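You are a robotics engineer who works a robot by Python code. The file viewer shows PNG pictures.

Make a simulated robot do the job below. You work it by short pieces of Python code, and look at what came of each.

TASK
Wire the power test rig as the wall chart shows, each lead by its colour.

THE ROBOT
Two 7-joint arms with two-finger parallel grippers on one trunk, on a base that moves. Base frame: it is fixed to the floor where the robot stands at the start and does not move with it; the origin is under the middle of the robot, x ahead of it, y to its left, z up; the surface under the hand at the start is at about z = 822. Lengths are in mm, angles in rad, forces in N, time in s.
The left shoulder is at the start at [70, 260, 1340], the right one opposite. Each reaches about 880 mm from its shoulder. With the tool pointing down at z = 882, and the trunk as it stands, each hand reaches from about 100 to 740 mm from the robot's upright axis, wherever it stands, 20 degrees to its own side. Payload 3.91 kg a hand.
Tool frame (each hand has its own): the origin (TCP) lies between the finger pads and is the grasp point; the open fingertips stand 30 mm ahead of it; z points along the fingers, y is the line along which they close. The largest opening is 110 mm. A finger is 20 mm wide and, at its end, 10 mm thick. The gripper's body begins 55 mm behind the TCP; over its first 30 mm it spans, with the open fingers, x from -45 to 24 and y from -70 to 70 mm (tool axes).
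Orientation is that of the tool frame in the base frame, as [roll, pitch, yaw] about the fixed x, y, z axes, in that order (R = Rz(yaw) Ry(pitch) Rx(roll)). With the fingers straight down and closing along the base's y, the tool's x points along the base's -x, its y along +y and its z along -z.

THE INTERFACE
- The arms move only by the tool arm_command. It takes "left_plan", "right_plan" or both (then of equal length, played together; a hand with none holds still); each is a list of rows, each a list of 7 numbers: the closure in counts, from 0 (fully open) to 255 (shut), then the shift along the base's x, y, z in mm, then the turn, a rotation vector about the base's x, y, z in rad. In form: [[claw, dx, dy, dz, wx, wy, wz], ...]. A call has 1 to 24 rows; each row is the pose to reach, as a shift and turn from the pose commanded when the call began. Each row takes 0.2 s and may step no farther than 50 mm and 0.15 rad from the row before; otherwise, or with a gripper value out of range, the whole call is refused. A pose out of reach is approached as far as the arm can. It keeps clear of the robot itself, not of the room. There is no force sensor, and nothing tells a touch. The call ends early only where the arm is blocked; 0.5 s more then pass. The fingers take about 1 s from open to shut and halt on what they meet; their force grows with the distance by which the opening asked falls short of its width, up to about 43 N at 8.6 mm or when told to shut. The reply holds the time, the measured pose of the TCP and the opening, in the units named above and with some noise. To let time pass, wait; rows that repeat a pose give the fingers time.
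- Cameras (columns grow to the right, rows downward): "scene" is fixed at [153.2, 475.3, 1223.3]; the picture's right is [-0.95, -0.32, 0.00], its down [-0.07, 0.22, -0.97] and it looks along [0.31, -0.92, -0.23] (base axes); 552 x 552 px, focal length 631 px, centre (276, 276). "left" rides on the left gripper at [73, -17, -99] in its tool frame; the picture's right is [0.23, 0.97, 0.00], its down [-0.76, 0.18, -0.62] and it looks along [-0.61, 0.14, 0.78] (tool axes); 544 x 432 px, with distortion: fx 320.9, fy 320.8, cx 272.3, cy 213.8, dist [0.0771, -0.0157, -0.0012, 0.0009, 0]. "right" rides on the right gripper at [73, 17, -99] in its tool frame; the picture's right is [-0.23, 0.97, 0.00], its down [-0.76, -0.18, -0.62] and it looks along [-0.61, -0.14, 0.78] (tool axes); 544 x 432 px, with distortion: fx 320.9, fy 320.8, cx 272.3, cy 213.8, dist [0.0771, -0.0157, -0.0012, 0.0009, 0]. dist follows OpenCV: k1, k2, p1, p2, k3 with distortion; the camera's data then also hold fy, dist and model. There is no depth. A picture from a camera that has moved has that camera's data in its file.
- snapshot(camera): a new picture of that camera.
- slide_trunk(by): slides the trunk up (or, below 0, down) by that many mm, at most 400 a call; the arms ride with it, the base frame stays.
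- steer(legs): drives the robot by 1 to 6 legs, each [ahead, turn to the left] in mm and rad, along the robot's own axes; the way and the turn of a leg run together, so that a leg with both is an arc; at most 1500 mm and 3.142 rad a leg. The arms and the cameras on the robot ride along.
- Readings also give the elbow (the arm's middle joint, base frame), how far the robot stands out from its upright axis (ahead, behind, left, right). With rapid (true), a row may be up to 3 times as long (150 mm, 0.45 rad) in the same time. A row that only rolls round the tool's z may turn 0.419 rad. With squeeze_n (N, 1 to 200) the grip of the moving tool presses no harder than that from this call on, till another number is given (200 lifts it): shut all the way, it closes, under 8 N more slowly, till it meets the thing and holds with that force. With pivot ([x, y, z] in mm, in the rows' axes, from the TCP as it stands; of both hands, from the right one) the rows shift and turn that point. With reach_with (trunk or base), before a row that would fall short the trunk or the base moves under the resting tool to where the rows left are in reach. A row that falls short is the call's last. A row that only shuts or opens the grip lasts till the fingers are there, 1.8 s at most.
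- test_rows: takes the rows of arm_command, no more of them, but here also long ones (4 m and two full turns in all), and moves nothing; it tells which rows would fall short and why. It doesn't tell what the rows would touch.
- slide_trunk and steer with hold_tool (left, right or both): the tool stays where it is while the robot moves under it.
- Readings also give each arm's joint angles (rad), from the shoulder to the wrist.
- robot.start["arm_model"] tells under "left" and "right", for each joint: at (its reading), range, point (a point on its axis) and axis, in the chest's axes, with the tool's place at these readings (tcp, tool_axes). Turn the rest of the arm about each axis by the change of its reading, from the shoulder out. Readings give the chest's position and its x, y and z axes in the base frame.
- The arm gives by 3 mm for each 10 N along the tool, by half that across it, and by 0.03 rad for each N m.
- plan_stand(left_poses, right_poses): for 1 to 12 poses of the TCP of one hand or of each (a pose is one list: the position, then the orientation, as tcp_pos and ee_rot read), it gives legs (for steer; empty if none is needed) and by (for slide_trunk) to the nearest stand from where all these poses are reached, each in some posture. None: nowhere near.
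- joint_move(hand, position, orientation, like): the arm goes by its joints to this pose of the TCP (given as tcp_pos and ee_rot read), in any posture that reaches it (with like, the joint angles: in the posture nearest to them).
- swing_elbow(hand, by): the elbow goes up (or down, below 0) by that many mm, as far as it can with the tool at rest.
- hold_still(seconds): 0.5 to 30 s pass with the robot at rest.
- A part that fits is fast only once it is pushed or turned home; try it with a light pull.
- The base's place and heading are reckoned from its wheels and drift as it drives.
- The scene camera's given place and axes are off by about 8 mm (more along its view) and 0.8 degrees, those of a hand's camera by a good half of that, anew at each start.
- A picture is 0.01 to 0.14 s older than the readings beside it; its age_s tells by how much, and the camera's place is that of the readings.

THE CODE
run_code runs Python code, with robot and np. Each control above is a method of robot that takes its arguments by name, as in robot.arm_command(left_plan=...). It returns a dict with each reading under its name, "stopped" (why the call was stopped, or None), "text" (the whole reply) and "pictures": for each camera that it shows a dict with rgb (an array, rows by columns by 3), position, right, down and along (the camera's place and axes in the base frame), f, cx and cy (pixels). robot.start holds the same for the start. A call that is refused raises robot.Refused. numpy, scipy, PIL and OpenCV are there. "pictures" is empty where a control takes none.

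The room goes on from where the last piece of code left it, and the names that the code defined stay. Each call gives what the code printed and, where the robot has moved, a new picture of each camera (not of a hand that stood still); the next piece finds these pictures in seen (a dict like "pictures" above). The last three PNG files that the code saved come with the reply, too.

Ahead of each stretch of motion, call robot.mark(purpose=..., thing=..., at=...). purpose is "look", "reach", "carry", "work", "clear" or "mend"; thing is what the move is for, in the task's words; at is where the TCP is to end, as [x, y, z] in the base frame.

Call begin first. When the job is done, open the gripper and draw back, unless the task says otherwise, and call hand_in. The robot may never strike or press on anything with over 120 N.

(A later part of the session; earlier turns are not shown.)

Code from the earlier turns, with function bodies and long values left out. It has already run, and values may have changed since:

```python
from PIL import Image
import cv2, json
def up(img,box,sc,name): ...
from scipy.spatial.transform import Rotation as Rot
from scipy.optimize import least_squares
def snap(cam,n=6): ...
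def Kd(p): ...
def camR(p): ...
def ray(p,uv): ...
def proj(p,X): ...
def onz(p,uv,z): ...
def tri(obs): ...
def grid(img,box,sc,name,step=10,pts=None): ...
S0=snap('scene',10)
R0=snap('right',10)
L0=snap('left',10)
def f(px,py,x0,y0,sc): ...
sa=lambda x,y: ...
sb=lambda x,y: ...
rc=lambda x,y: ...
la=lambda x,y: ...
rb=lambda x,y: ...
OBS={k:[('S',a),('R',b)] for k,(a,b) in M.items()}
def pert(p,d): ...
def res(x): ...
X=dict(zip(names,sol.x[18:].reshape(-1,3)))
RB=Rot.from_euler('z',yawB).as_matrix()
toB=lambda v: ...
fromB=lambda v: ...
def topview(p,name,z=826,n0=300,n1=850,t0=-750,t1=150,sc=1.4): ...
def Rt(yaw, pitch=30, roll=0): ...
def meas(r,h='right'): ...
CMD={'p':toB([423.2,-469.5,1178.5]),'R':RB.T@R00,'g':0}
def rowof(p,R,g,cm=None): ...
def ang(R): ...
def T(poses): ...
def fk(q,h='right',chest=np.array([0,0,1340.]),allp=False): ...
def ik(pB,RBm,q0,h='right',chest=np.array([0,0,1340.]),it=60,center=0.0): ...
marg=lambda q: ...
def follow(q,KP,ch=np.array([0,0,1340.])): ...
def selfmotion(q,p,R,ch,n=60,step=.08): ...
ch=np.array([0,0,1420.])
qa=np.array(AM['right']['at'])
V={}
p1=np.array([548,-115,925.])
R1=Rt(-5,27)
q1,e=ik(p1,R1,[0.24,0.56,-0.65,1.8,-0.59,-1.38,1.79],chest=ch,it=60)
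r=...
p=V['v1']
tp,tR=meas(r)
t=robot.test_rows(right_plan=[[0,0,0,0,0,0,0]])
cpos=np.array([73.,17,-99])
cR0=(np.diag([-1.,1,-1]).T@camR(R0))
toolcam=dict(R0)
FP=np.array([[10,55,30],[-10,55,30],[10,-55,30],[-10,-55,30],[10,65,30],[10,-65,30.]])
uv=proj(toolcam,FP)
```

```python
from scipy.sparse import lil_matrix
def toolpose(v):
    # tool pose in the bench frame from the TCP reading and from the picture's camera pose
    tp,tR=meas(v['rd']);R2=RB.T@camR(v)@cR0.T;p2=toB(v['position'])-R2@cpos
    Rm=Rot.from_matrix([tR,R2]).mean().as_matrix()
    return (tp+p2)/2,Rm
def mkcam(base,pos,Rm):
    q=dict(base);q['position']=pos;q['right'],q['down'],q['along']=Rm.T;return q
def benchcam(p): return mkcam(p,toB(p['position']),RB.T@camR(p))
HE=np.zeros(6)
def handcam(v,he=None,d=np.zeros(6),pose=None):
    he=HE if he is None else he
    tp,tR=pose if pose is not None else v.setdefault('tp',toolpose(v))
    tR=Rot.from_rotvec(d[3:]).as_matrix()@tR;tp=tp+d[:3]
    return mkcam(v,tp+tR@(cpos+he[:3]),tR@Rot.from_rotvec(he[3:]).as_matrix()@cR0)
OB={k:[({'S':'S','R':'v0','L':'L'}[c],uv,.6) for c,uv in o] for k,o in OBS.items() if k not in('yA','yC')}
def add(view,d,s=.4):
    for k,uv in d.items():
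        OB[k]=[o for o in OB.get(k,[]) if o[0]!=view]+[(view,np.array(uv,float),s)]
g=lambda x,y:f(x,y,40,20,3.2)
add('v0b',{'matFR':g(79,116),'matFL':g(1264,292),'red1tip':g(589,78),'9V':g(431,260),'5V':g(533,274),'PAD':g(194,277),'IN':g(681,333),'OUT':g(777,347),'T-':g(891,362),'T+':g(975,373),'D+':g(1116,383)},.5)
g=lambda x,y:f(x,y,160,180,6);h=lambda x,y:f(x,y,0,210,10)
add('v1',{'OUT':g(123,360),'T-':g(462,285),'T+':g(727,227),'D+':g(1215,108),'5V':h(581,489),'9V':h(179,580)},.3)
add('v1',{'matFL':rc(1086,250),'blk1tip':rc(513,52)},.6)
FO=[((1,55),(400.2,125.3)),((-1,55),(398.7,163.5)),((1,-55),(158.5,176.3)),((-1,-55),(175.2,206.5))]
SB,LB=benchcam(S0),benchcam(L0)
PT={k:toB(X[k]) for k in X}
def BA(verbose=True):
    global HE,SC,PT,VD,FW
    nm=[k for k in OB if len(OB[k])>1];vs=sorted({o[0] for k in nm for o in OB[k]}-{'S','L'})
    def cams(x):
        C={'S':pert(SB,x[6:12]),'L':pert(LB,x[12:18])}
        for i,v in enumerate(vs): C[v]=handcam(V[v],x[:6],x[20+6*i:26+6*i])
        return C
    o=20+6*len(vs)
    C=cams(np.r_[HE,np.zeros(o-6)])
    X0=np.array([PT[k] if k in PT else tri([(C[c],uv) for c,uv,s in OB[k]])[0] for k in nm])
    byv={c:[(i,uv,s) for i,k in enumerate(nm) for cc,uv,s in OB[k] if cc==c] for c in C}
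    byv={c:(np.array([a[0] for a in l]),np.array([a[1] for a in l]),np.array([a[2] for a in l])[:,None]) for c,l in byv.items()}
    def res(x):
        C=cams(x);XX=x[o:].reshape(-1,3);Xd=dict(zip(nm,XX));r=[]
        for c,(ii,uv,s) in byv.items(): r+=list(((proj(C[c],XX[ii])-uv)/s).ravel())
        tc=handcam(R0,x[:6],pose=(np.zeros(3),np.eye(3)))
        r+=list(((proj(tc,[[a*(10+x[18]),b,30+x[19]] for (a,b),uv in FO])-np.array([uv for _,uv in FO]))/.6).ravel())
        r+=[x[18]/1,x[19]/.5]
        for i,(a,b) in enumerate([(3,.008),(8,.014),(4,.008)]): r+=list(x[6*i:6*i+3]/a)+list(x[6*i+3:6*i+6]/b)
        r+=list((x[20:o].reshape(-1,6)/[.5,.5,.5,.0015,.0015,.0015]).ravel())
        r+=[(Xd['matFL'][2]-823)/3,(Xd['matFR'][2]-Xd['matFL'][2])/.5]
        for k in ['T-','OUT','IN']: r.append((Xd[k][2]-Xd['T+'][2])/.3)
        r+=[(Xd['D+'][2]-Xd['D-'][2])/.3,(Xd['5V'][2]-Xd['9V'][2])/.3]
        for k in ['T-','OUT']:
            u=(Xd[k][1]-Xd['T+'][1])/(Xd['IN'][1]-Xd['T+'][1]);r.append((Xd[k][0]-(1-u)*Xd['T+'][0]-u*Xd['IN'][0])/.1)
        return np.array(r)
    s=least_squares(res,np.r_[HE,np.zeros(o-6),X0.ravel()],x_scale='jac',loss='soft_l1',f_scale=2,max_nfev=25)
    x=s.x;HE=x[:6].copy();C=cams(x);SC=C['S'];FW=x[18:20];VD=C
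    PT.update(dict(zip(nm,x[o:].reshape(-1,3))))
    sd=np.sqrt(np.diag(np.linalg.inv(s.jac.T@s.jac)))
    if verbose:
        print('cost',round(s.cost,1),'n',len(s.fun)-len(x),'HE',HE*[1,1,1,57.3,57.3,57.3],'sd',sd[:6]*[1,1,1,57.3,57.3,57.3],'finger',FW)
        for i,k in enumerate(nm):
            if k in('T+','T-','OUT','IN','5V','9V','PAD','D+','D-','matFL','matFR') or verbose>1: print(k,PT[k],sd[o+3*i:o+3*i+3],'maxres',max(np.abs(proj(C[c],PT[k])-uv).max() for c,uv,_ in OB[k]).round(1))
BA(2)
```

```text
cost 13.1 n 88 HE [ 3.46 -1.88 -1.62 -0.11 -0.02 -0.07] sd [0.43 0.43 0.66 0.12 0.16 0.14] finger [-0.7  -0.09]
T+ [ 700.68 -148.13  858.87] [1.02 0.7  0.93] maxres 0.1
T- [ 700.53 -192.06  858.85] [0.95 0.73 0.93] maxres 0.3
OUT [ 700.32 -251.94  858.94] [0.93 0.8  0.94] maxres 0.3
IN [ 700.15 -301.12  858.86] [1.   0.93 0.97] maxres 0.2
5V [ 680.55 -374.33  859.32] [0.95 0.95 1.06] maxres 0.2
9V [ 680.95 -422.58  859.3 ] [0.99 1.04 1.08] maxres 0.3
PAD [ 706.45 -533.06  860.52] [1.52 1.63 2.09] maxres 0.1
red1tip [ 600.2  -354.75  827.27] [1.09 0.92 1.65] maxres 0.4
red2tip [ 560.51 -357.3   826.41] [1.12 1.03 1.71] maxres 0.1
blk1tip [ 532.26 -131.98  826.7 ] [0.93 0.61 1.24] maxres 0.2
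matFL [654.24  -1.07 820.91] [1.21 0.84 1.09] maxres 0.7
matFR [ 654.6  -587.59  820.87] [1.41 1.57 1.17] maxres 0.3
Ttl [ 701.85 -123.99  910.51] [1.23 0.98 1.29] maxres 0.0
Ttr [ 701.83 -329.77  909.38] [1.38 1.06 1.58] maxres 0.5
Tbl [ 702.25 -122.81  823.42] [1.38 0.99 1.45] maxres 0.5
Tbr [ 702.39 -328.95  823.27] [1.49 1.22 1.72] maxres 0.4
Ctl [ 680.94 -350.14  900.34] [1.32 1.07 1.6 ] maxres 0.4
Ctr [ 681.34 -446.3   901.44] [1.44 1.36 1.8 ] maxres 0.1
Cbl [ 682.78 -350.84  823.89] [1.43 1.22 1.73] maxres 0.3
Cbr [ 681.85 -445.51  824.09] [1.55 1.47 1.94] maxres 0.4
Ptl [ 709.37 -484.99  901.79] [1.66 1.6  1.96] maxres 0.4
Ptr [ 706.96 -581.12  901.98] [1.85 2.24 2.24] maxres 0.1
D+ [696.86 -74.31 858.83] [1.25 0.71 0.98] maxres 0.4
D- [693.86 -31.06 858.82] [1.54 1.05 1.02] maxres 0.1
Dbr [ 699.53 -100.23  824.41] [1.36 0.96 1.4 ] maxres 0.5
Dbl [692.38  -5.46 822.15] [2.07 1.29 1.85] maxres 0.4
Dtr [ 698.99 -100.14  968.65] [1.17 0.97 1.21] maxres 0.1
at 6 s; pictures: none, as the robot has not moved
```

```python
g=lambda x,y:f(x,y,255,0,8)
Y={'Cr':(g(253,412),rb(418,292)),'Cf':(g(227,722),rb(285,497)),'Ct':(g(220,772),rb(236,538)),'Ar':(g(873,383),rb(686,432)),'Af':(g(772,700),rb(547,630)),'At':(g(732,778),rb(486,684))}
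for k,(a,b) in Y.items():
    x,e=tri([(VD['v1'],a),(VD['v0'],b)]);print(k,x,e,proj(SC,x))
pts=[proj(SC,tri([(VD['v1'],a),(VD['v0'],b)])[0]) for a,b in Y.values()]
grid(S0['rgb'],(195,375,265,420),16,'a.png',10,pts)
print(onz(VD['v1'],g(688,560),821.5))
```

```text
Cr [ 556.89 -102.25  831.47] [array([0.3, 0.2]), array([-0.1, -0.1])] [240.23 393.86]
Cf [ 580.27 -109.82  833.12] [array([1.3, 0.7]), array([-0.4, -0.5])] [232.14 386.82]
Ct [ 586.6  -112.37  830.7 ] [array([0.3, 0.2]), array([-0.1, -0.1])] [230.31 386.68]
Ar [567.59 -63.69 834.73] [array([0.1, 0. ]), array([-0., -0.])] [215.49 398.84]
Af [591.13 -71.2  836.32] [array([1.3, 0.5]), array([-0.5, -0.4])] [207.63 391.54]
At [598.93 -74.8  835.02] [array([0.7, 0.3]), array([-0.3, -0.2])] [205.73 390.12]
[589.67 -75.25 821.5 ]
at 6 s; pictures: a.png
```

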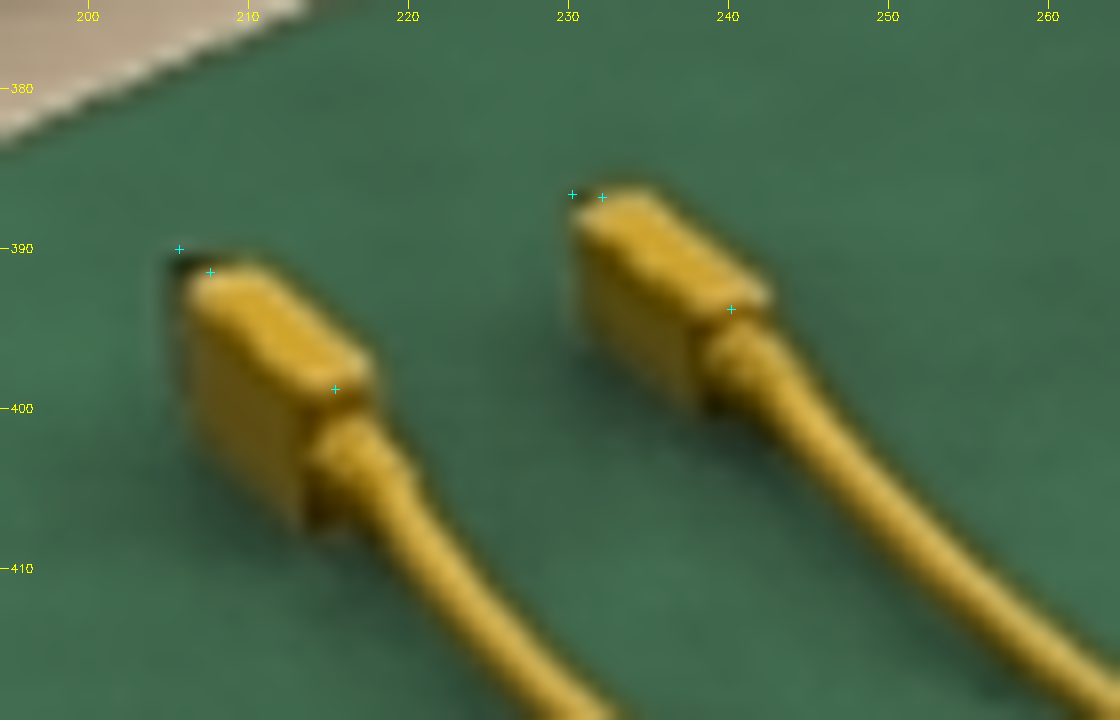

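```python
from scipy.interpolate import PchipInterpolator
def cnt(w): return float(np.clip(255*(1-w/110.),0,255))
def tcp_of(tip,R): return np.array(tip,float)-30*R[:,2]
def plan(wps,v=35.,w=.11,nmin=2,ease=True):
    """wps: list of (tcp,R,width). smooth path through them from CMD"""
    P=np.array([CMD['p']]+[x[0] for x in wps]);Rs=[CMD['R']]+[x[1] for x in wps]
    G=np.array([CMD['g']]+[cnt(x[2]) for x in wps])
    rv=np.array([Rot.from_matrix(R@Rs[0].T).as_rotvec() for R in Rs])
    seg=np.maximum(np.maximum(np.linalg.norm(np.diff(P,axis=0),axis=1)/v,np.linalg.norm(np.diff(rv,axis=0),axis=1)/w),.3)
    s=np.r_[0,np.cumsum(seg)];F=PchipInterpolator(s,np.c_[P,rv,G]) if len(s)>2 else (lambda u:np.c_[P,rv,G][0]+np.outer(u/s[-1],np.diff(np.c_[P,rv,G],axis=0)[0]))
    for n in range(max(nmin,int(np.ceil(s[-1]))),80):
        u=np.linspace(0,1,n+1)
        if ease: u=.5*u+.5*(1-np.cos(np.pi*u))/2
        Z=F(u*s[-1])
        if np.linalg.norm(np.diff(Z[:,:3],axis=0),axis=1).max()<min(49,v*1.35) and np.linalg.norm(np.diff(Z[:,3:6],axis=0),axis=1).max()<.145:break
    return [(z[:3],Rot.from_rotvec(z[3:6]).as_matrix()@Rs[0],float(np.clip(z[6],0,255))) for z in Z[1:]]
LAST=r
def run(path,**kw):
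    global LAST
    for i in range(0,len(path),24):
        c=path[i:i+24]
        r=robot.arm_command(right_plan=[rowof(*x) for x in c],**kw);LAST=r
        if r['stopped'] or 'short' in r['text']:
            print('STOPPED',r['stopped'],r['text']);CMD['bad']=True
            return r
        CMD.update(p=c[-1][0],R=c[-1][1],g=c[-1][2])
    mp,mR=meas(r)
    print('t',r['t'],'tcp',mp,'err',mp-CMD['p'],'ang',ang(mR),'w',r['right_gripper_width'],'q',np.array(r['right_joint angles']))
    return r
def test(path):
    k=max(1,int(np.ceil(len(path)/24)));c=path[::-1][::k][::-1]
    t=robot.test_rows(right_plan=[rowof(*x) for x in c]);return t['every row is in reach'] if isinstance(t['every row is in reach'],bool) else True,t['text']
def ok(path):
    k=max(1,int(np.ceil(len(path)/24)));c=path[::-1][::k][::-1]
    t=robot.test_rows(right_plan=[rowof(*x) for x in c])['text']
    if t.strip()!='every row is in reach': raise Exception(t)
def view(name,n=8):
    v=snap('right',n);v['rd']=LAST;v['cmd']=dict(CMD);V[name]=v;return v
def go(wps,purpose=None,thing=None,chk=True,sq=None,**kw):
    path=plan(wps,**kw)
    if chk: ok(path)
    if purpose: robot.mark(purpose=purpose,thing=thing,at=list(map(float,fromB(wps[-1][0]))))
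    return run(path,**({'squeeze_n':sq} if sq else {}))
def uv_(yaw): a=np.radians(yaw);return np.array([np.cos(a),np.sin(a),0]),np.array([-np.sin(a),np.cos(a),0])
EZ=np.array([0,0,1.]);ZM=821.
u,w=uv_(-18);mid=np.array([574,-86.8,ZM]);Ry=Rt(-18,22)
go([(tcp_of(mid+5*u+EZ*27,Ry),Ry,2)],'reach','yellow plugs',nmin=7)
v=view('v2')
grid(v['rgb'],(150,40,420,260),4,'a.png',20)
```

```text
t 7.5 tcp [568.04 -85.25 875.8 ] err [-0.02 -0.38 -0.02] ang [-17.99  22.17  -0.08] w 0.0 q [ 0.25  0.37 -0.43  1.57 -0.68 -1.43  1.78]
at 7 s; pictures: scene, right, a.png
```

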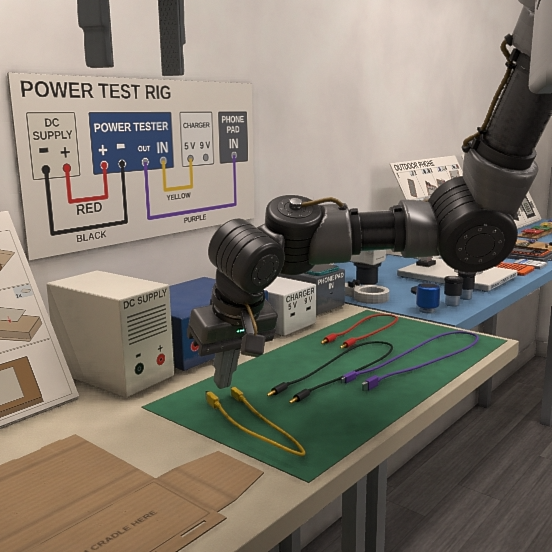

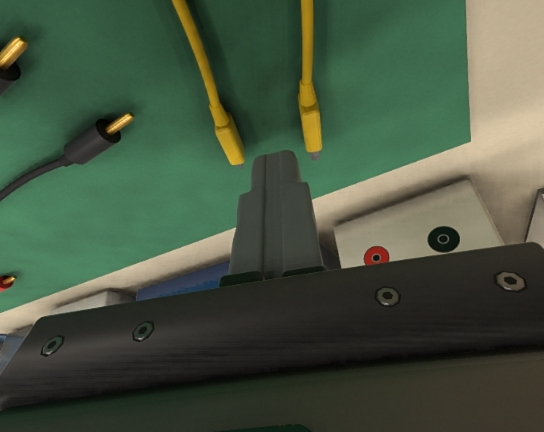

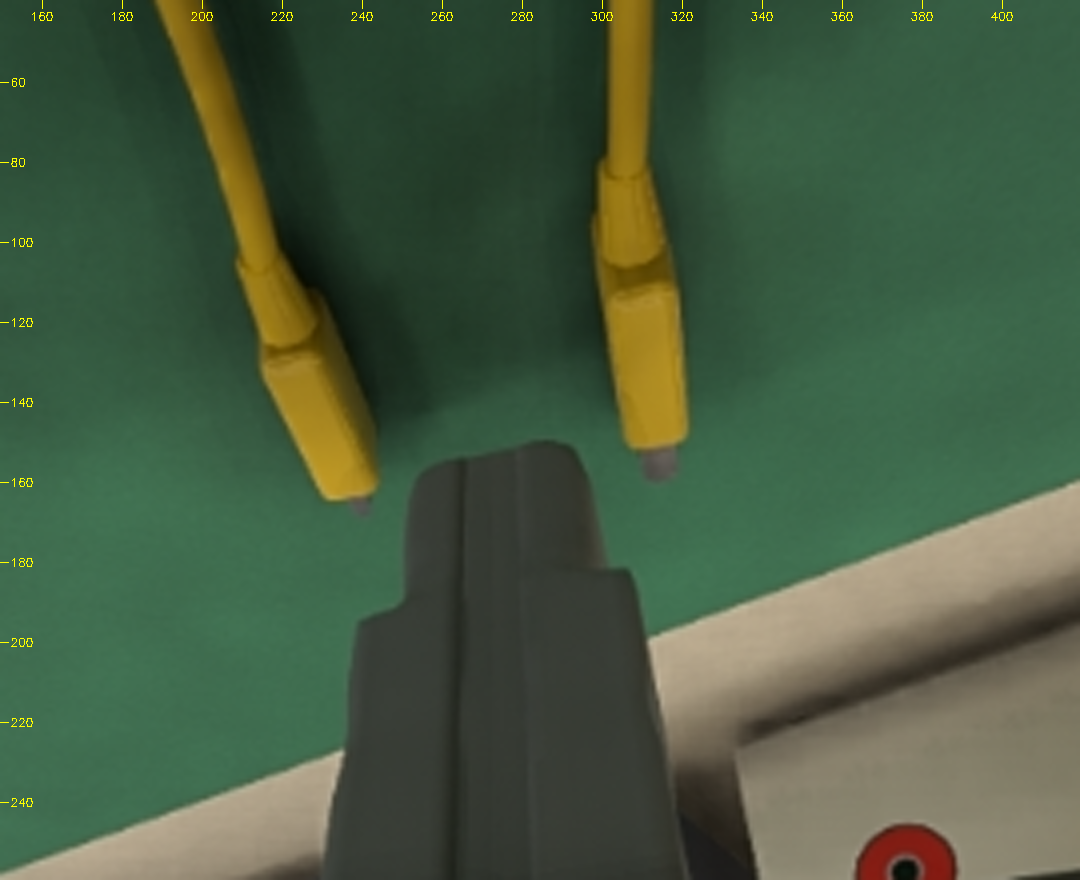

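```python
from scipy.optimize import minimize
from scipy.ndimage import map_coordinates, gaussian_filter
PYAW={'D+':4,'D-':4,'PAD':-1.4}
def patch(cam,c,yaw,hw,hh,res=.15):
    u,w=uv_(yaw);a,b=np.meshgrid(np.arange(-hw,hw+1e-6,res),np.arange(-hh,hh+1e-6,res))
    W=c-a[...,None]*w-b[...,None]*EZ
    uv=proj(cam,W.reshape(-1,3)).reshape(a.shape+(2,)).astype(np.float32)
    return cv2.remap(cam['rgb'].astype(np.float32),uv[...,0],uv[...,1],cv2.INTER_CUBIC),a,b
def portfit(cam,k):
    yaw=PYAW.get(k,0);u,w=uv_(yaw);ban=k in('T+','T-','D+','D-')
    hw,hh=(10.5,10.5) if ban else ((9,5) if k in('OUT','5V','9V') else (7,4))
    def cost(d):
        im,a,b=patch(cam,PT[k]+d[0]*w+d[1]*EZ,yaw,hw,hh,.25)
        m=(a**2+b**2<hw**2) if ban else np.ones_like(a,bool)
        im=im.sum(2) if not ban else im
        A=im[m]-im[m].mean(0);B=im[::-1,::-1][m]-im[m].mean(0)
        return -(A*B).sum()/(A*A).sum()
    gs=[(a,b) for a in np.arange(-2,2.1,1) for b in np.arange(-2,2.1,1)]
    d0=np.array(min(gs,key=cost))
    s=minimize(cost,d0,method='Nelder-Mead',options=dict(xatol=.01,fatol=1e-4,initial_simplex=[d0,d0+[.5,0],d0+[0,.5]]))
    return proj(cam,PT[k]+s.x[0]*w+s.x[1]*EZ),s.x,-s.fun
def ports(vn,ks,thr=.85):
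    cam=handcam(V[vn])
    for k in ks:
        uv,d,q=portfit(cam,k);print(vn,k,uv,d,round(q,2))
        if q>thr: add(vn,{k:uv},.25)
ports('v1',['T+','T-','D+','OUT','5V','9V'])
ports('v2',['D-'])
g2=lambda x,y:f(x,y,150,40,4)
add('v2',{'D+':g2(905,871)},.4)
grid(v['rgb'],(430,110,510,190),8,'a.png',10,[proj(handcam(v),PT['matFL'])])
grid(v['rgb'],(0,20,150,180),6,'b.png',10,[proj(handcam(v),PT['blk1tip'])])
for k,(a,b) in Y.items():
    add('v1',{'y'+k:a},.7);add('v0',{'y'+k:b},.7)
add('v2',{'yCr':g2(292,352),'yCf':g2(350,498),'yAr':g2(643,287),'yAf':g2(657,447),'yCt':g2(362,515),'yAt':g2(660,481)},.7)
BA(2)
```

```text
v1 T+ [280.79 217.39] [0.29 0.21] 0.97
v1 T- [236.64 227.12] [0.34 0.33] 0.93
v1 D+ [361.96 197.81] [0.09 0.38] 0.99
v1 OUT [180.11 239.56] [0.31 0.34] 0.96
v1 5V [ 57.5  258.46] [0.23 0.35] 1.0
v1 9V [ 17.34 267.52] [0.25 0.24] 1.0
v2 D- [442.82 238.64] [0.18 0.15] 0.97
cost 17.2 n 110 HE [ 3.32 -1.8  -1.66 -0.09  0.04 -0.06] sd [0.38 0.4  0.64 0.11 0.13 0.13] finger [-0.7  -0.07]
T+ [ 700.45 -148.2   858.87] [0.85 0.6  0.78] maxres 0.2
T- [ 700.3  -192.09  858.88] [0.78 0.64 0.78] maxres 0.4
OUT [ 700.1  -251.99  858.94] [0.79 0.72 0.79] maxres 0.2
IN [ 699.93 -301.31  858.84] [0.88 0.85 0.82] maxres 0.2
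5V [ 680.31 -374.55  859.31] [0.85 0.86 0.94] maxres 0.2
9V [ 680.69 -422.78  859.27] [0.9  0.94 0.96] maxres 0.3
PAD [ 706.29 -533.29  860.48] [1.48 1.53 2.03] maxres 0.1
red1tip [ 599.97 -354.97  827.28] [0.98 0.84 1.57] maxres 0.4
red2tip [ 560.28 -357.57  826.42] [1.01 0.95 1.63] maxres 0.2
blk1tip [ 532.13 -132.11  826.78] [0.8  0.55 1.12] maxres 0.5
matFL [653.96  -1.35 820.91] [1.04 0.65 0.96] maxres 0.6
matFR [ 654.43 -587.88  820.87] [1.35 1.39 1.05] maxres 0.3
Ttl [ 701.53 -124.21  910.41] [1.11 0.9  1.19] maxres 0.0
Ttr [ 701.59 -329.92  909.34] [1.32 1.01 1.51] maxres 0.5
Tbl [ 701.94 -123.06  823.34] [1.23 0.88 1.32] maxres 0.6
Tbr [ 702.1  -329.18  823.23] [1.38 1.15 1.63] maxres 0.4
Ctl [ 680.71 -350.31  900.3 ] [1.26 1.01 1.53] maxres 0.4
Ctr [ 681.18 -446.49  901.41] [1.4  1.28 1.75] maxres 0.1
Cbl [ 682.52 -351.07  823.86] [1.34 1.14 1.64] maxres 0.3
Cbr [ 681.64 -445.77  824.05] [1.48 1.38 1.87] maxres 0.4
Ptl [ 709.23 -485.19  901.75] [1.62 1.52 1.91] maxres 0.4
Ptr [ 706.92 -581.41  901.91] [1.82 2.13 2.2 ] maxres 0.1
D+ [696.64 -74.54 858.98] [1.03 0.54 0.78] maxres 0.2
D- [693.3  -30.92 858.99] [1.22 0.55 0.79] maxres 0.2
Dbr [ 699.23 -100.47  824.32] [1.19 0.83 1.26] maxres 0.4
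Dbl [692.    -5.61 822.2 ] [1.95 1.16 1.76] maxres 0.4
Dtr [ 698.69 -100.34  968.51] [1.06 0.9  1.13] maxres 0.2
yCr [ 556.91 -102.4   831.05] [0.82 0.51 1.02] maxres 0.3
yCf [ 579.48 -110.48  833.31] [0.92 0.55 1.01] maxres 0.9
yCt [ 585.84 -112.79  831.09] [0.93 0.56 1.  ] maxres 0.4
yAr [567.47 -63.84 834.93] [0.97 0.45 1.09] maxres 0.3
yAf [590.02 -72.1  836.88] [1.08 0.48 1.06] maxres 0.9
yAt [598.51 -75.23 835.06] [1.06 0.49 1.04] maxres 0.3
at 7 s; pictures: a.png, b.png
```

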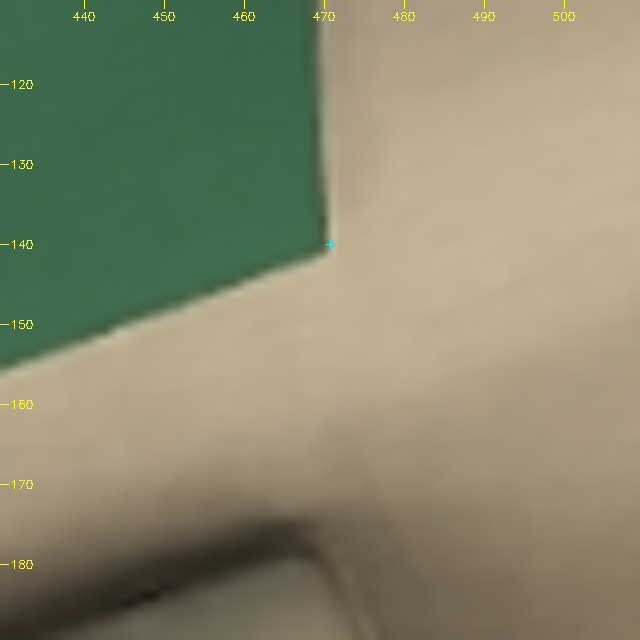

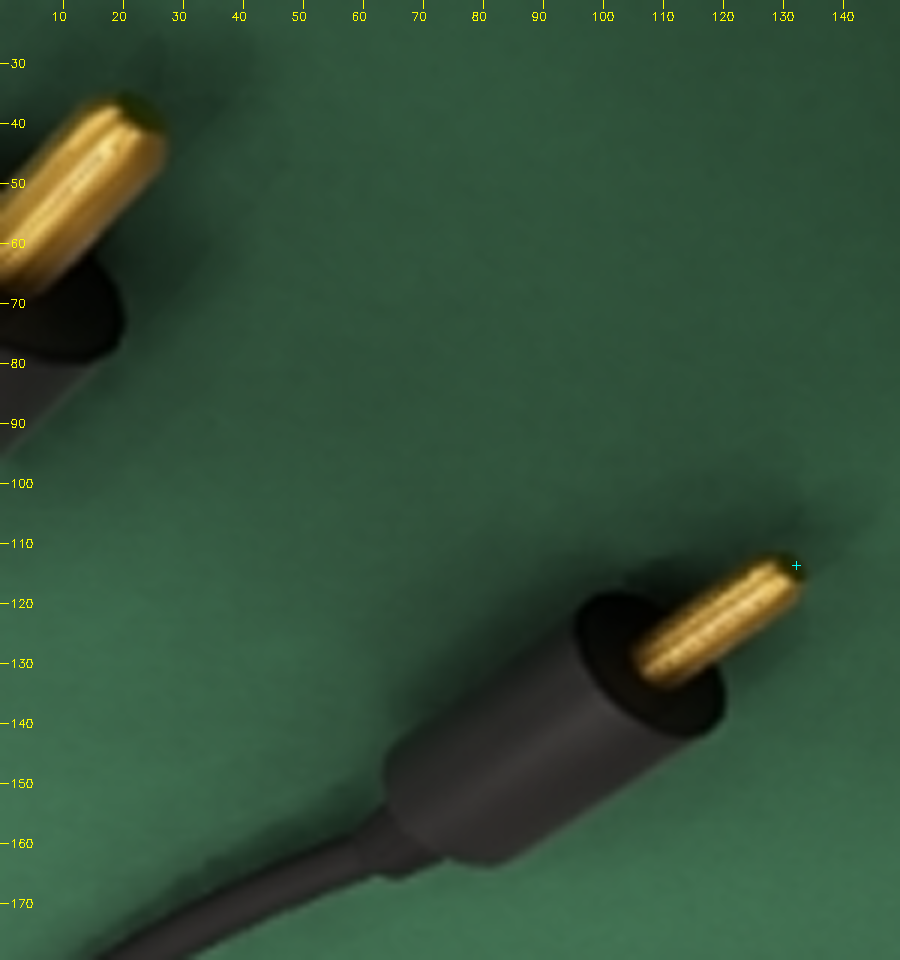

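```python
add('v2',{'matFL':(470.6,141.5)},.6)
mid=np.array([573.5,-87.2,ZM]);u,w=uv_(-19);Ry=Rt(-19,22)
c=mid+4*u
path=[(tcp_of(c+EZ*z,Ry),Ry,cnt(o)) for z,o in [(22,2),(15,4),(10.5,7),(9.5,10),(9.5,14),(10,18),(10.8,22),(11.6,26),(12.4,30),(13.2,33),(14,35)]]
ok(path);robot.mark(purpose='work',thing='yellow plugs',at=list(map(float,fromB(path[-1][0]))))
run(path)
v=view('v3')
grid(v['rgb'],(150,40,420,260),4,'a.png',20)
```

```text
t 10.4 tcp [567.88 -84.56 863.1 ] err [1.23 0.28 0.28] ang [-18.94  22.17  -0.03] w 37.8 q [ 0.26  0.39 -0.5   1.53 -0.63 -1.4   1.8 ]
at 11 s; pictures: scene, right, a.png
```

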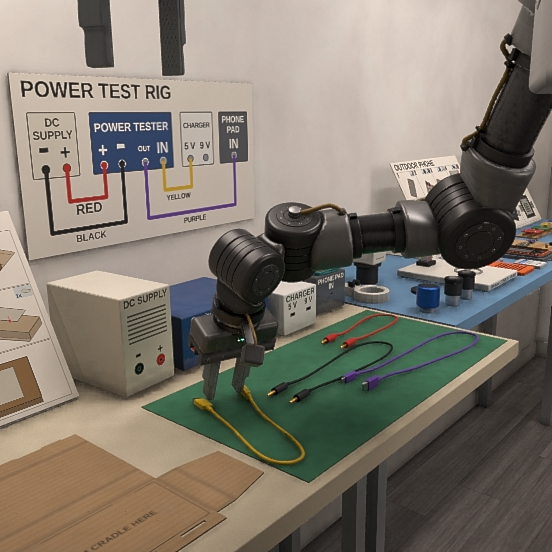

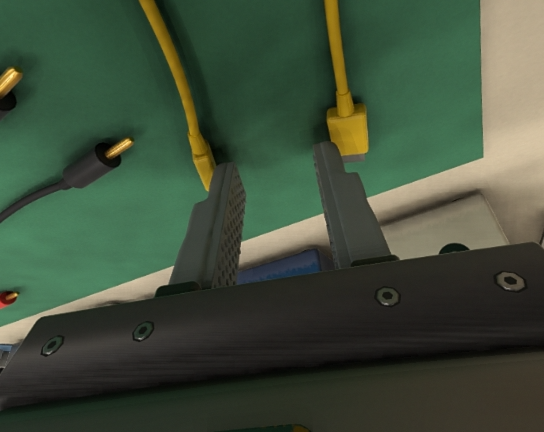

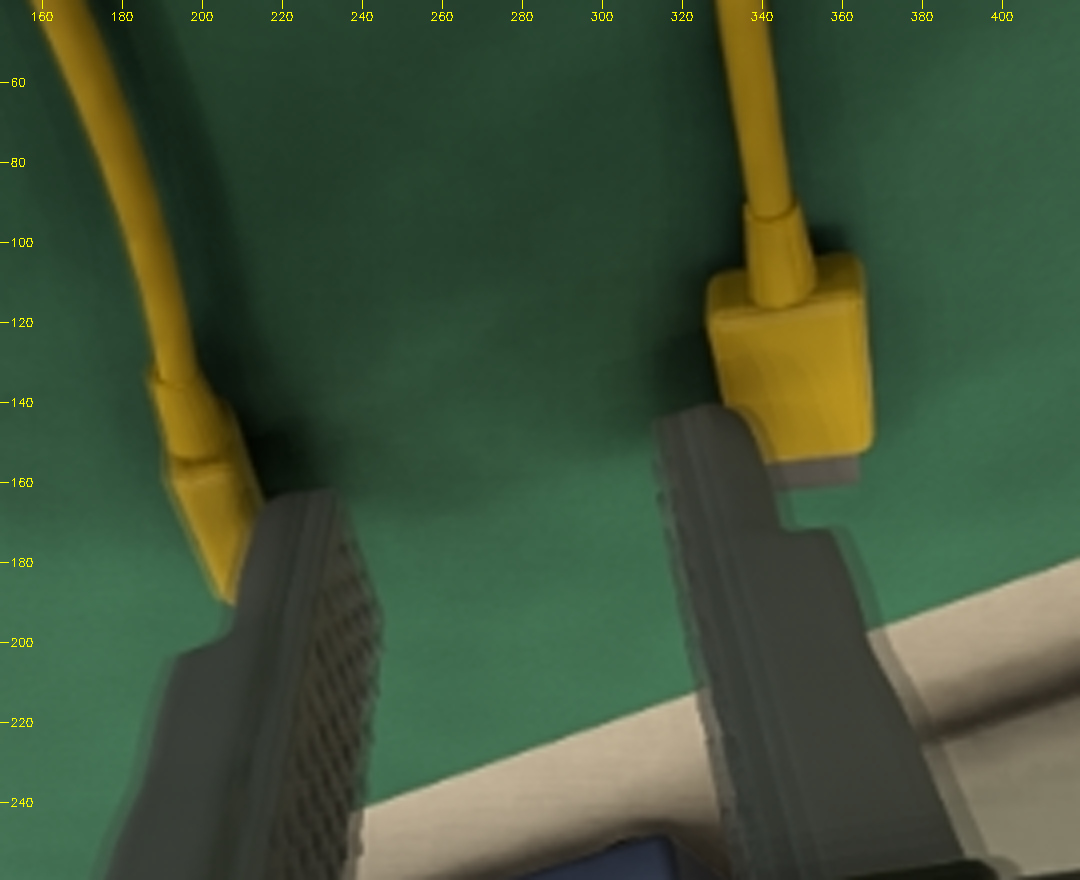

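```python
v=view('v3');S3=snap('scene',8)
print(np.abs(v['rgb'].astype(int)-snap('right',2)['rgb']).mean())
grid(v['rgb'],(150,40,420,260),4,'a.png',20)
grid(S3['rgb'],(180,360,320,475),8,'b.png',10)
a=topview(mkcam(v,fromB(handcam(v)['position']),RB@camR(handcam(v))),'c.png',z=826,n0=490,n1=640,t0=-170,t1=-20,sc=6)
```

```text
3.362077035675381
at 11 s; pictures: a.png, b.png, c.png
```

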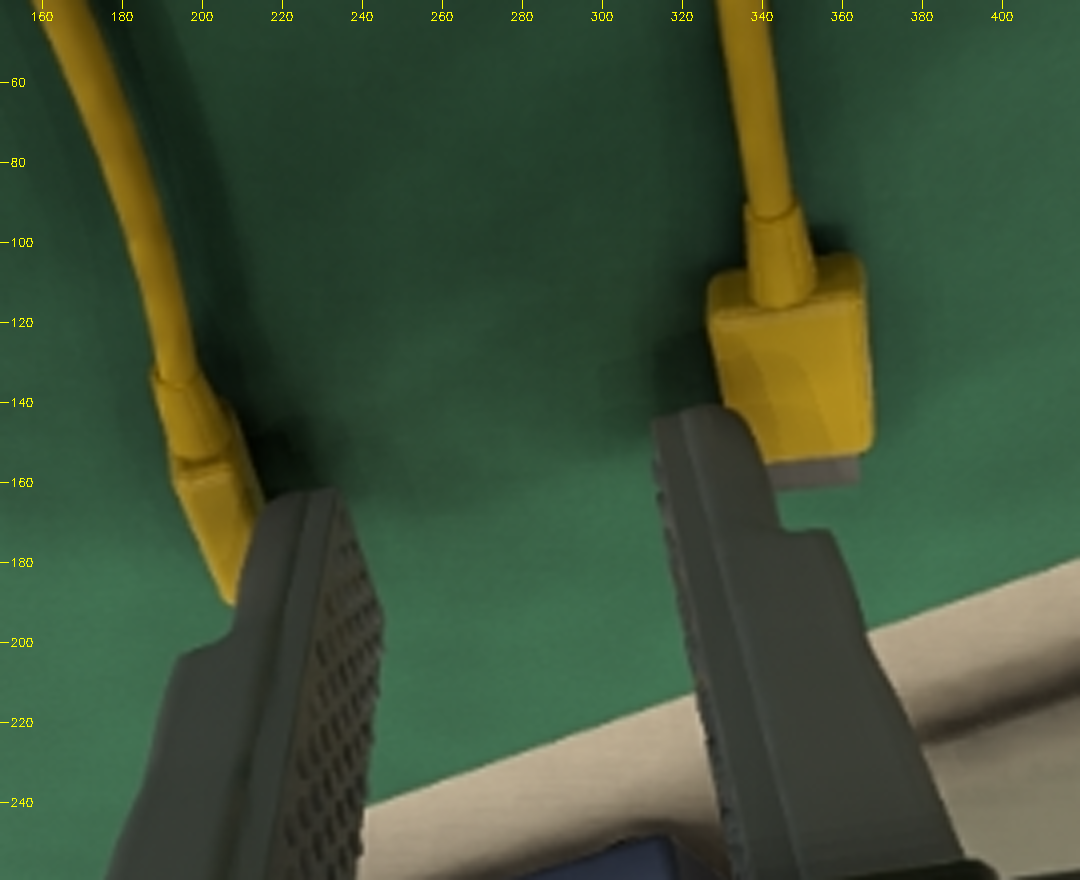

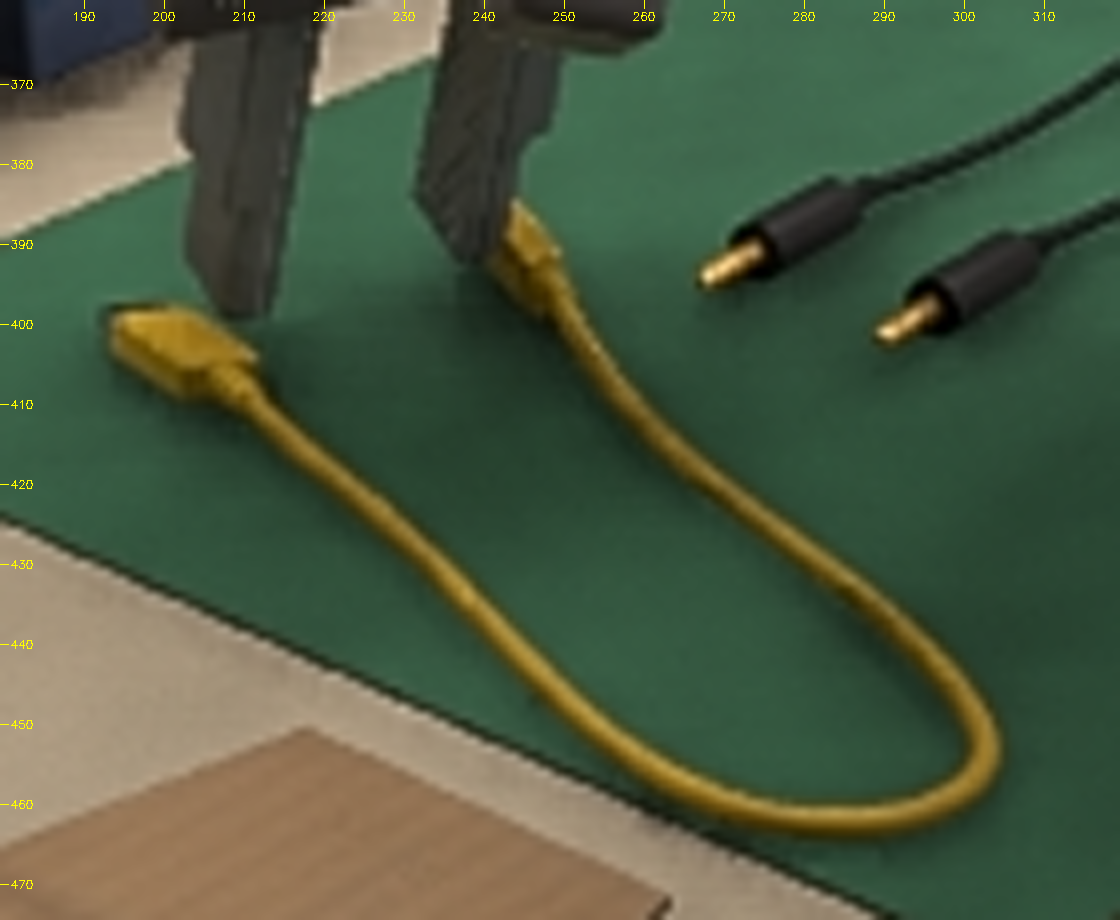

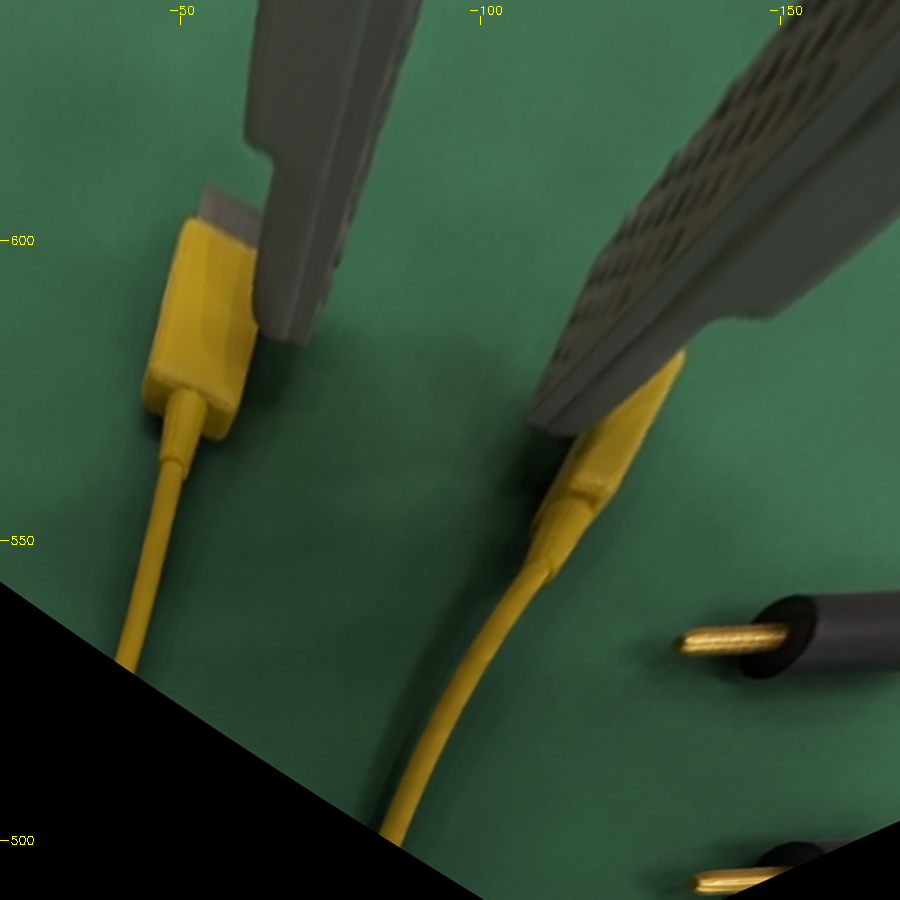

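```python
cam=handcam(v)
for nme,px,z in [('rl',(709,322),829),('rr',(864,297),829),('fr',(873,450),829),('fm',(765,464),829),('tip',(859,483),827.2),('l2',(722,402),828.5),('rbl',(710,280),821.5),('rbr',(860,254),821.5),('relief',(770,218),827),('Cr',(200,470),833),('Cf',(232,603),833)]:
    print(nme,onz(cam,g2(*px),z))
```

```text
rl [569.15 -58.74 829.  ]
rr [575.62 -44.36 829.  ]
fr [600.16 -50.5  829.  ]
fm [594.54 -61.96 829.  ]
tip [607.78 -54.07 827.2 ]
l2 [581.81 -62.27 828.5 ]
rbl [571.16 -58.12 821.5 ]
rbr [577.47 -43.66 821.5 ]
relief [562.2 -49.2 827. ]
Cr [ 552.01 -112.55  833.  ]
Cf [ 573.51 -126.71  833.  ]
at 11 s; pictures: none, as the robot has not moved
```

```python
u,w=uv_(-15);Rg=Rt(-15,22);cA=np.array([582.3,-55.3,ZM])
now=CMD['p']+30*CMD['R'][:,2]
go([(tcp_of(now+EZ*7+w*5,Ry),Ry,35),(tcp_of(cA+EZ*20-w*5-u*1,Rg),Rg,35),(tcp_of(cA-u*1.5+EZ*4.3,Rg),Rg,35)],'reach','yellow USB-A plug',v=12)
v=view('v4',4)
grid(v['rgb'],(150,40,420,260),4,'a.png',20)
run([(CMD['p'],CMD['R'],255)])
v=view('v5',6)
grid(v['rgb'],(150,40,420,260),4,'b.png',20)
```

```text
t 12.1 tcp [569.97 -51.16 853.3 ] err [-0.03  0.85  0.18] ang [-14.9   22.06  -0.24] w 35.4 q [ 0.33  0.36 -0.62  1.45 -0.58 -1.35  1.77]
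t 12.9 tcp [570.01 -51.25 853.3 ] err [0.01 0.75 0.18] ang [-14.9   22.06  -0.08] w 14.6 q [ 0.33  0.36 -0.62  1.45 -0.58 -1.35  1.77]
at 13 s; pictures: scene, right, a.png, b.png
```

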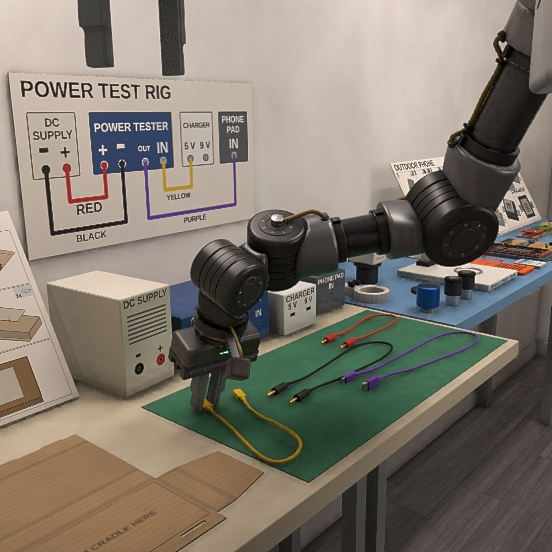

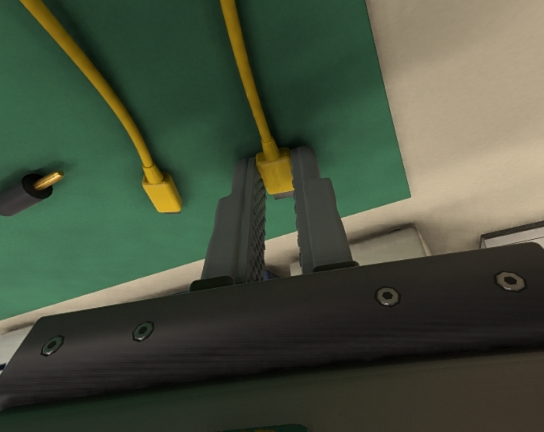

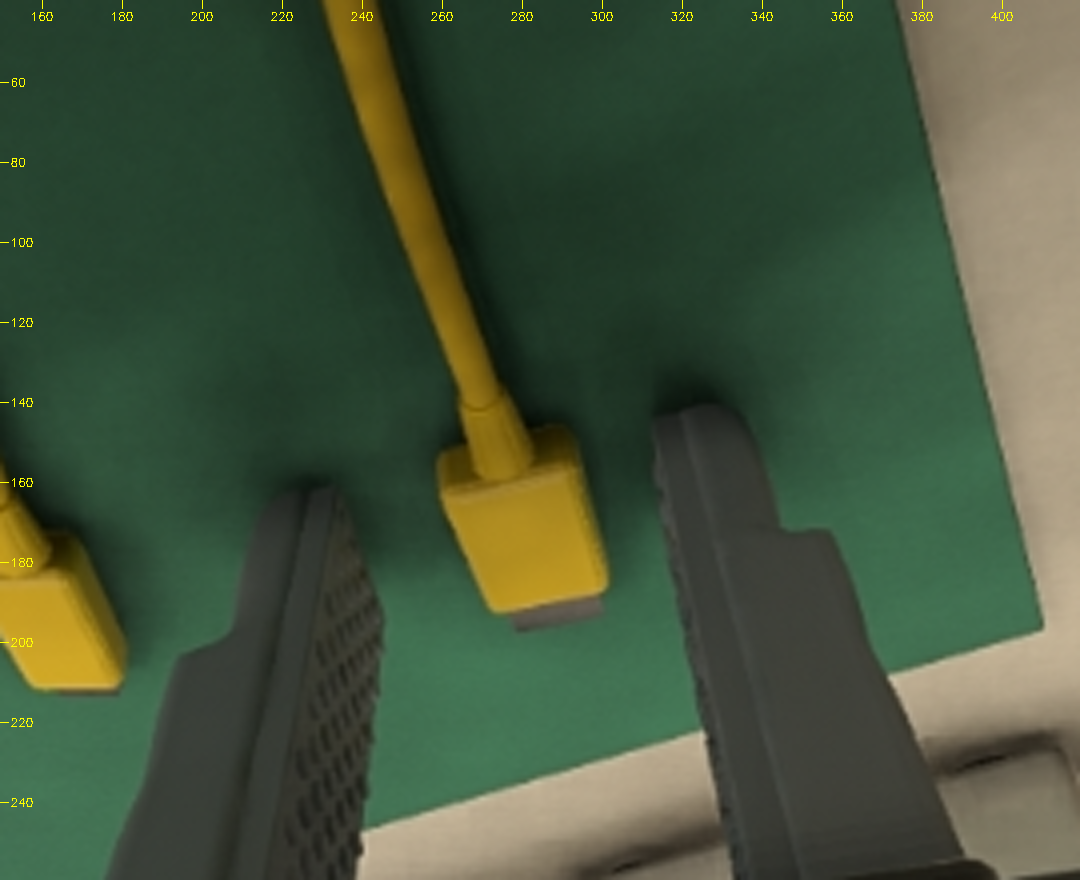

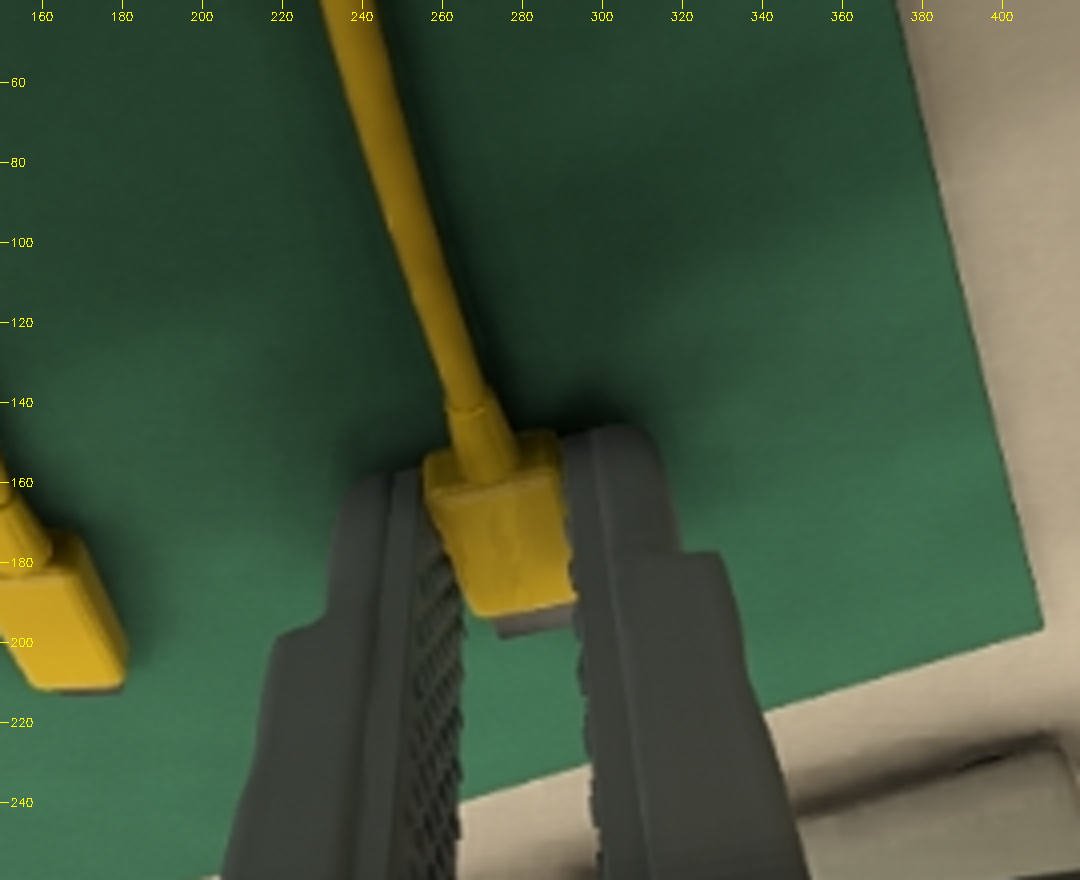

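```python
from scipy.spatial import ConvexHull
_i=np.arange(120)+.5;_ph=np.arccos(1-2*_i/120);_th=np.pi*(1+5**.5)*_i
SPH=np.c_[np.cos(_th)*np.sin(_ph),np.sin(_th)*np.sin(_ph),np.cos(_ph)]
SPH=np.vstack([SPH,np.eye(3),-np.eye(3)])
def rbox(x0,x1,W,H,r):
    c=np.array([[x,y,z] for x in(x0+r,x1-r) for y in(-W/2+r,W/2-r) for z in(-H/2+r,H/2-r)])
    return (c[:,None]+r*SPH[None]).reshape(-1,3)
def cyl(x0,x1,r0,r1):
    a=np.linspace(0,2*np.pi,48,endpoint=False)
    return np.vstack([np.c_[np.full(48,x),r*np.cos(a),r*np.sin(a)] for x,r in((x0,r0),(x1,r1))])
# plug frame: origin at the middle of the body's front, x along the plug
def parts(kind,d):
    if kind=='B':
        L,D,l,dp=d[:4]
        return {'body':cyl(-L,0,D/2,D/2),'shell':np.vstack([cyl(0,l-1.5,dp/2,dp/2),cyl(l-1.5,l,dp/2,dp/2-.9)]),'relief':cyl(-L-10,-L,2.3,3.3)}
    L,W,H,r,l,w,h=d
    return {'body':rbox(-L,0,W,H,r),'shell':rbox(0,l,w,h,.3 if kind=='A' else .8),'relief':cyl(-L-10,-L,2.3,3.1)}
DIM={'A':np.array([25,16,8,1,12,12,4.5]),'C':np.array([25,12.4,6.5,1,7,8.3,2.5]),'B':np.array([26,12,16,4.])}
def P6(x): return np.array(x[:3]),Rot.from_euler('ZYX',[x[3],-x[4],x[5]],degrees=True).as_matrix()
def hull(cam,pts,pose):
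    uv=proj(cam,pts@pose[1].T+pose[0]);return uv[ConvexHull(uv).vertices]
def fingers(cam,tp,wd):
    H=[]
    for s in(1,-1):
        pts=np.array([[x,s*(wd/2+y),z] for x in(-10,10) for y in(0,10) for z in(30,-45)])
        H.append(hull(cam,pts,tp))
    return H
def inside(h,q): return cv2.pointPolygonTest(h.astype(np.float32),(float(q[0]),float(q[1])),True)
def edges(v,cam,kind,d,pose,which=('body','shell'),rng_=2.,step=1.2,fing=True,gmin=8):
    Pn=parts(kind,d);Hs={k:hull(cam,Pn[k],pose) for k in Pn};im=v['rgb'].astype(np.float32);E=[]
    FH=fingers(cam,v['tp'],v['rd']['right_gripper_width']+.5) if fing and 'tp' in v else []
    for k in which:
        h=Hs[k];c=h.mean(0);hh=np.vstack([h,h[:1]]);s=np.r_[0,np.cumsum(np.linalg.norm(np.diff(hh,axis=0),axis=1))]
        at=lambda a:np.array([np.interp(a%s[-1],s,hh[:,0]),np.interp(a%s[-1],s,hh[:,1])])
        for a in np.arange(0,s[-1],step):
            q=at(a);t=at(a+.7)-at(a-.7);n=np.array([t[1],-t[0]])/np.linalg.norm(t);n*=np.sign(n@(q-c))
            if any(inside(F,q)>-2 for F in FH):continue
            if k=='body' and inside(Hs['relief'],q)>-3:continue
            if k=='shell' and inside(Hs['body'],q)>-1.8:continue
            o=np.arange(-rng_-.6,rng_+.61,.1);pp=q+o[:,None]*n
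            pr=np.stack([map_coordinates(im[...,j],[pp[:,1],pp[:,0]],order=3,prefilter=False) for j in range(3)],1)
            gr=np.linalg.norm(pr[12:]-pr[:-12],axis=1);j=gr.argmax()
            if gr[j]<gmin or j in(0,len(gr)-1):continue
            E.append((k,q+o[j+6]*n,n))
    return E
def eres(cam,kind,d,pose,E):
    Pn=parts(kind,d);r=[]
    for k in('body','shell'):
        e=[x for x in E if x[0]==k]
        if not e:continue
        uv=proj(cam,Pn[k]@pose[1].T+pose[0]);Q=np.array([x[1] for x in e]);N=np.array([x[2] for x in e])
        h=uv[ConvexHull(uv).vertices];A=h;B=np.roll(h,-1,0);T=B-A;Ln=np.linalg.norm(T,axis=1);T=T/Ln[:,None]
        tt=np.clip(((Q[:,None]-A[None])*T[None]).sum(2),0,Ln[None]);D=Q[:,None]-(A[None]+tt[...,None]*T[None]);dd=np.linalg.norm(D,axis=2);j=dd.argmin(1)
        sg=np.sign((((Q[:,None]-A[None])*np.c_[T[:,1],-T[:,0]][None]).sum(2)).max(1))
        r+=list(dd.min(1)*sg)
    return np.array(r)
def overlay(v,cam,kind,d,pose,E=None,sc=8,pad=14,extra=None):
    Hs=[hull(cam,x,pose) for x in parts(kind,d).values()];al=np.vstack(Hs+([extra] if extra is not None else []))
    x0,y0=np.maximum(al.min(0)-pad,0).astype(int);x1,y1=(al.max(0)+pad).astype(int)
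    c=cv2.resize(v['rgb'][y0:y1,x0:x1],None,fx=sc,fy=sc,interpolation=cv2.INTER_CUBIC).copy()
    tr=lambda h:((h-[x0,y0]+.5)*sc*16).astype(np.int32)
    for h in Hs[:2]: cv2.polylines(c,[tr(h)],True,(0,255,255),1,cv2.LINE_AA,4)
    if extra is not None: cv2.polylines(c,[tr(extra)],True,(255,0,255),1,cv2.LINE_AA,4)
    for e in E or []: cv2.circle(c,tuple(map(int,tr(e[1]))),24,(255,0,0),-1,cv2.LINE_AA,4)
    return c
def tile(ims,name):
    H=max(i.shape[0] for i in ims);Image.fromarray(np.hstack([np.pad(i,((0,H-i.shape[0]),(0,4),(0,0))) for i in ims])).save(name)
def fitmulti(kind,groups,poses,dsig,it=4,psig=None):
    d0=DIM[kind].copy();x=np.r_[d0,np.ravel(poses)];nd=len(d0);x0=x.copy()
    cams={n:(VD[n] if n in VD else handcam(V[n])) for gr in groups for n in gr}
    for i in range(it):
        EE={n:edges(V[n],cams[n],kind,x[:nd],P6(x[nd+6*j:nd+6*j+6]),rng_=[3,2,1.5,1.2][min(i,3)]) for j,gr in enumerate(groups) for n in gr}
        def res(x):
            r=[(x[:nd]-d0)/dsig,(x[nd:]-x0[nd:])/np.tile(psig if psig is not None else [3,3,3,5,5,15],len(groups))]
            for j,gr in enumerate(groups):
                for n in gr: r.append(eres(cams[n],kind,x[:nd],P6(x[nd+6*j:nd+6*j+6]),EE[n])/.6)
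            return np.concatenate(r)
        s=least_squares(res,x,loss='soft_l1',f_scale=.7,diff_step=None,x_scale=1.,max_nfev=20);x=s.x
    ims=[overlay(V[n],cams[n],kind,x[:nd],P6(x[nd+6*j:nd+6*j+6]),EE[n],sc=5,pad=6) for j,gr in enumerate(groups) for n in gr]
    return x[:nd],x[nd:].reshape(-1,6),ims
for n in('v3','v4','v5'):handcam(V[n])
dA,ps,ims=fitmulti('A',[['v0','v1','v2'],['v3'],['v4']],[[590.5,-72.3,829,-20,0,90],[594.5,-58.5,826,-15,0,10],[594.5,-57,826,-15,0,10]],np.array([2,1,1,.5,2,.5,.3]))
print(dA);print(ps);tile(ims,'a.png')
dC,ps,ims=fitmulti('C',[['v0','v1','v2']],[[580,-110.6,827,-19,0,90]],np.array([2,1,1,.5,1,.5,.3]))
print(dC);print(ps);tile(ims,'b.png')
```

```text
[25.83 15.76  7.87  1.9   7.72 12.05  4.1 ]
[[591.01 -72.33 829.21 -19.26   0.55  89.7 ]
 [595.24 -56.98 827.24 -13.72  -1.08  11.14]
 [598.5  -57.05 823.48 -13.92   0.16  18.3 ]]
[26.02 11.25  7.07  1.51  5.64  8.07  2.29]
[[ 579.6  -110.02  828.54  -19.53   -1.39   96.94]]
at 13 s; pictures: a.png, b.png
```

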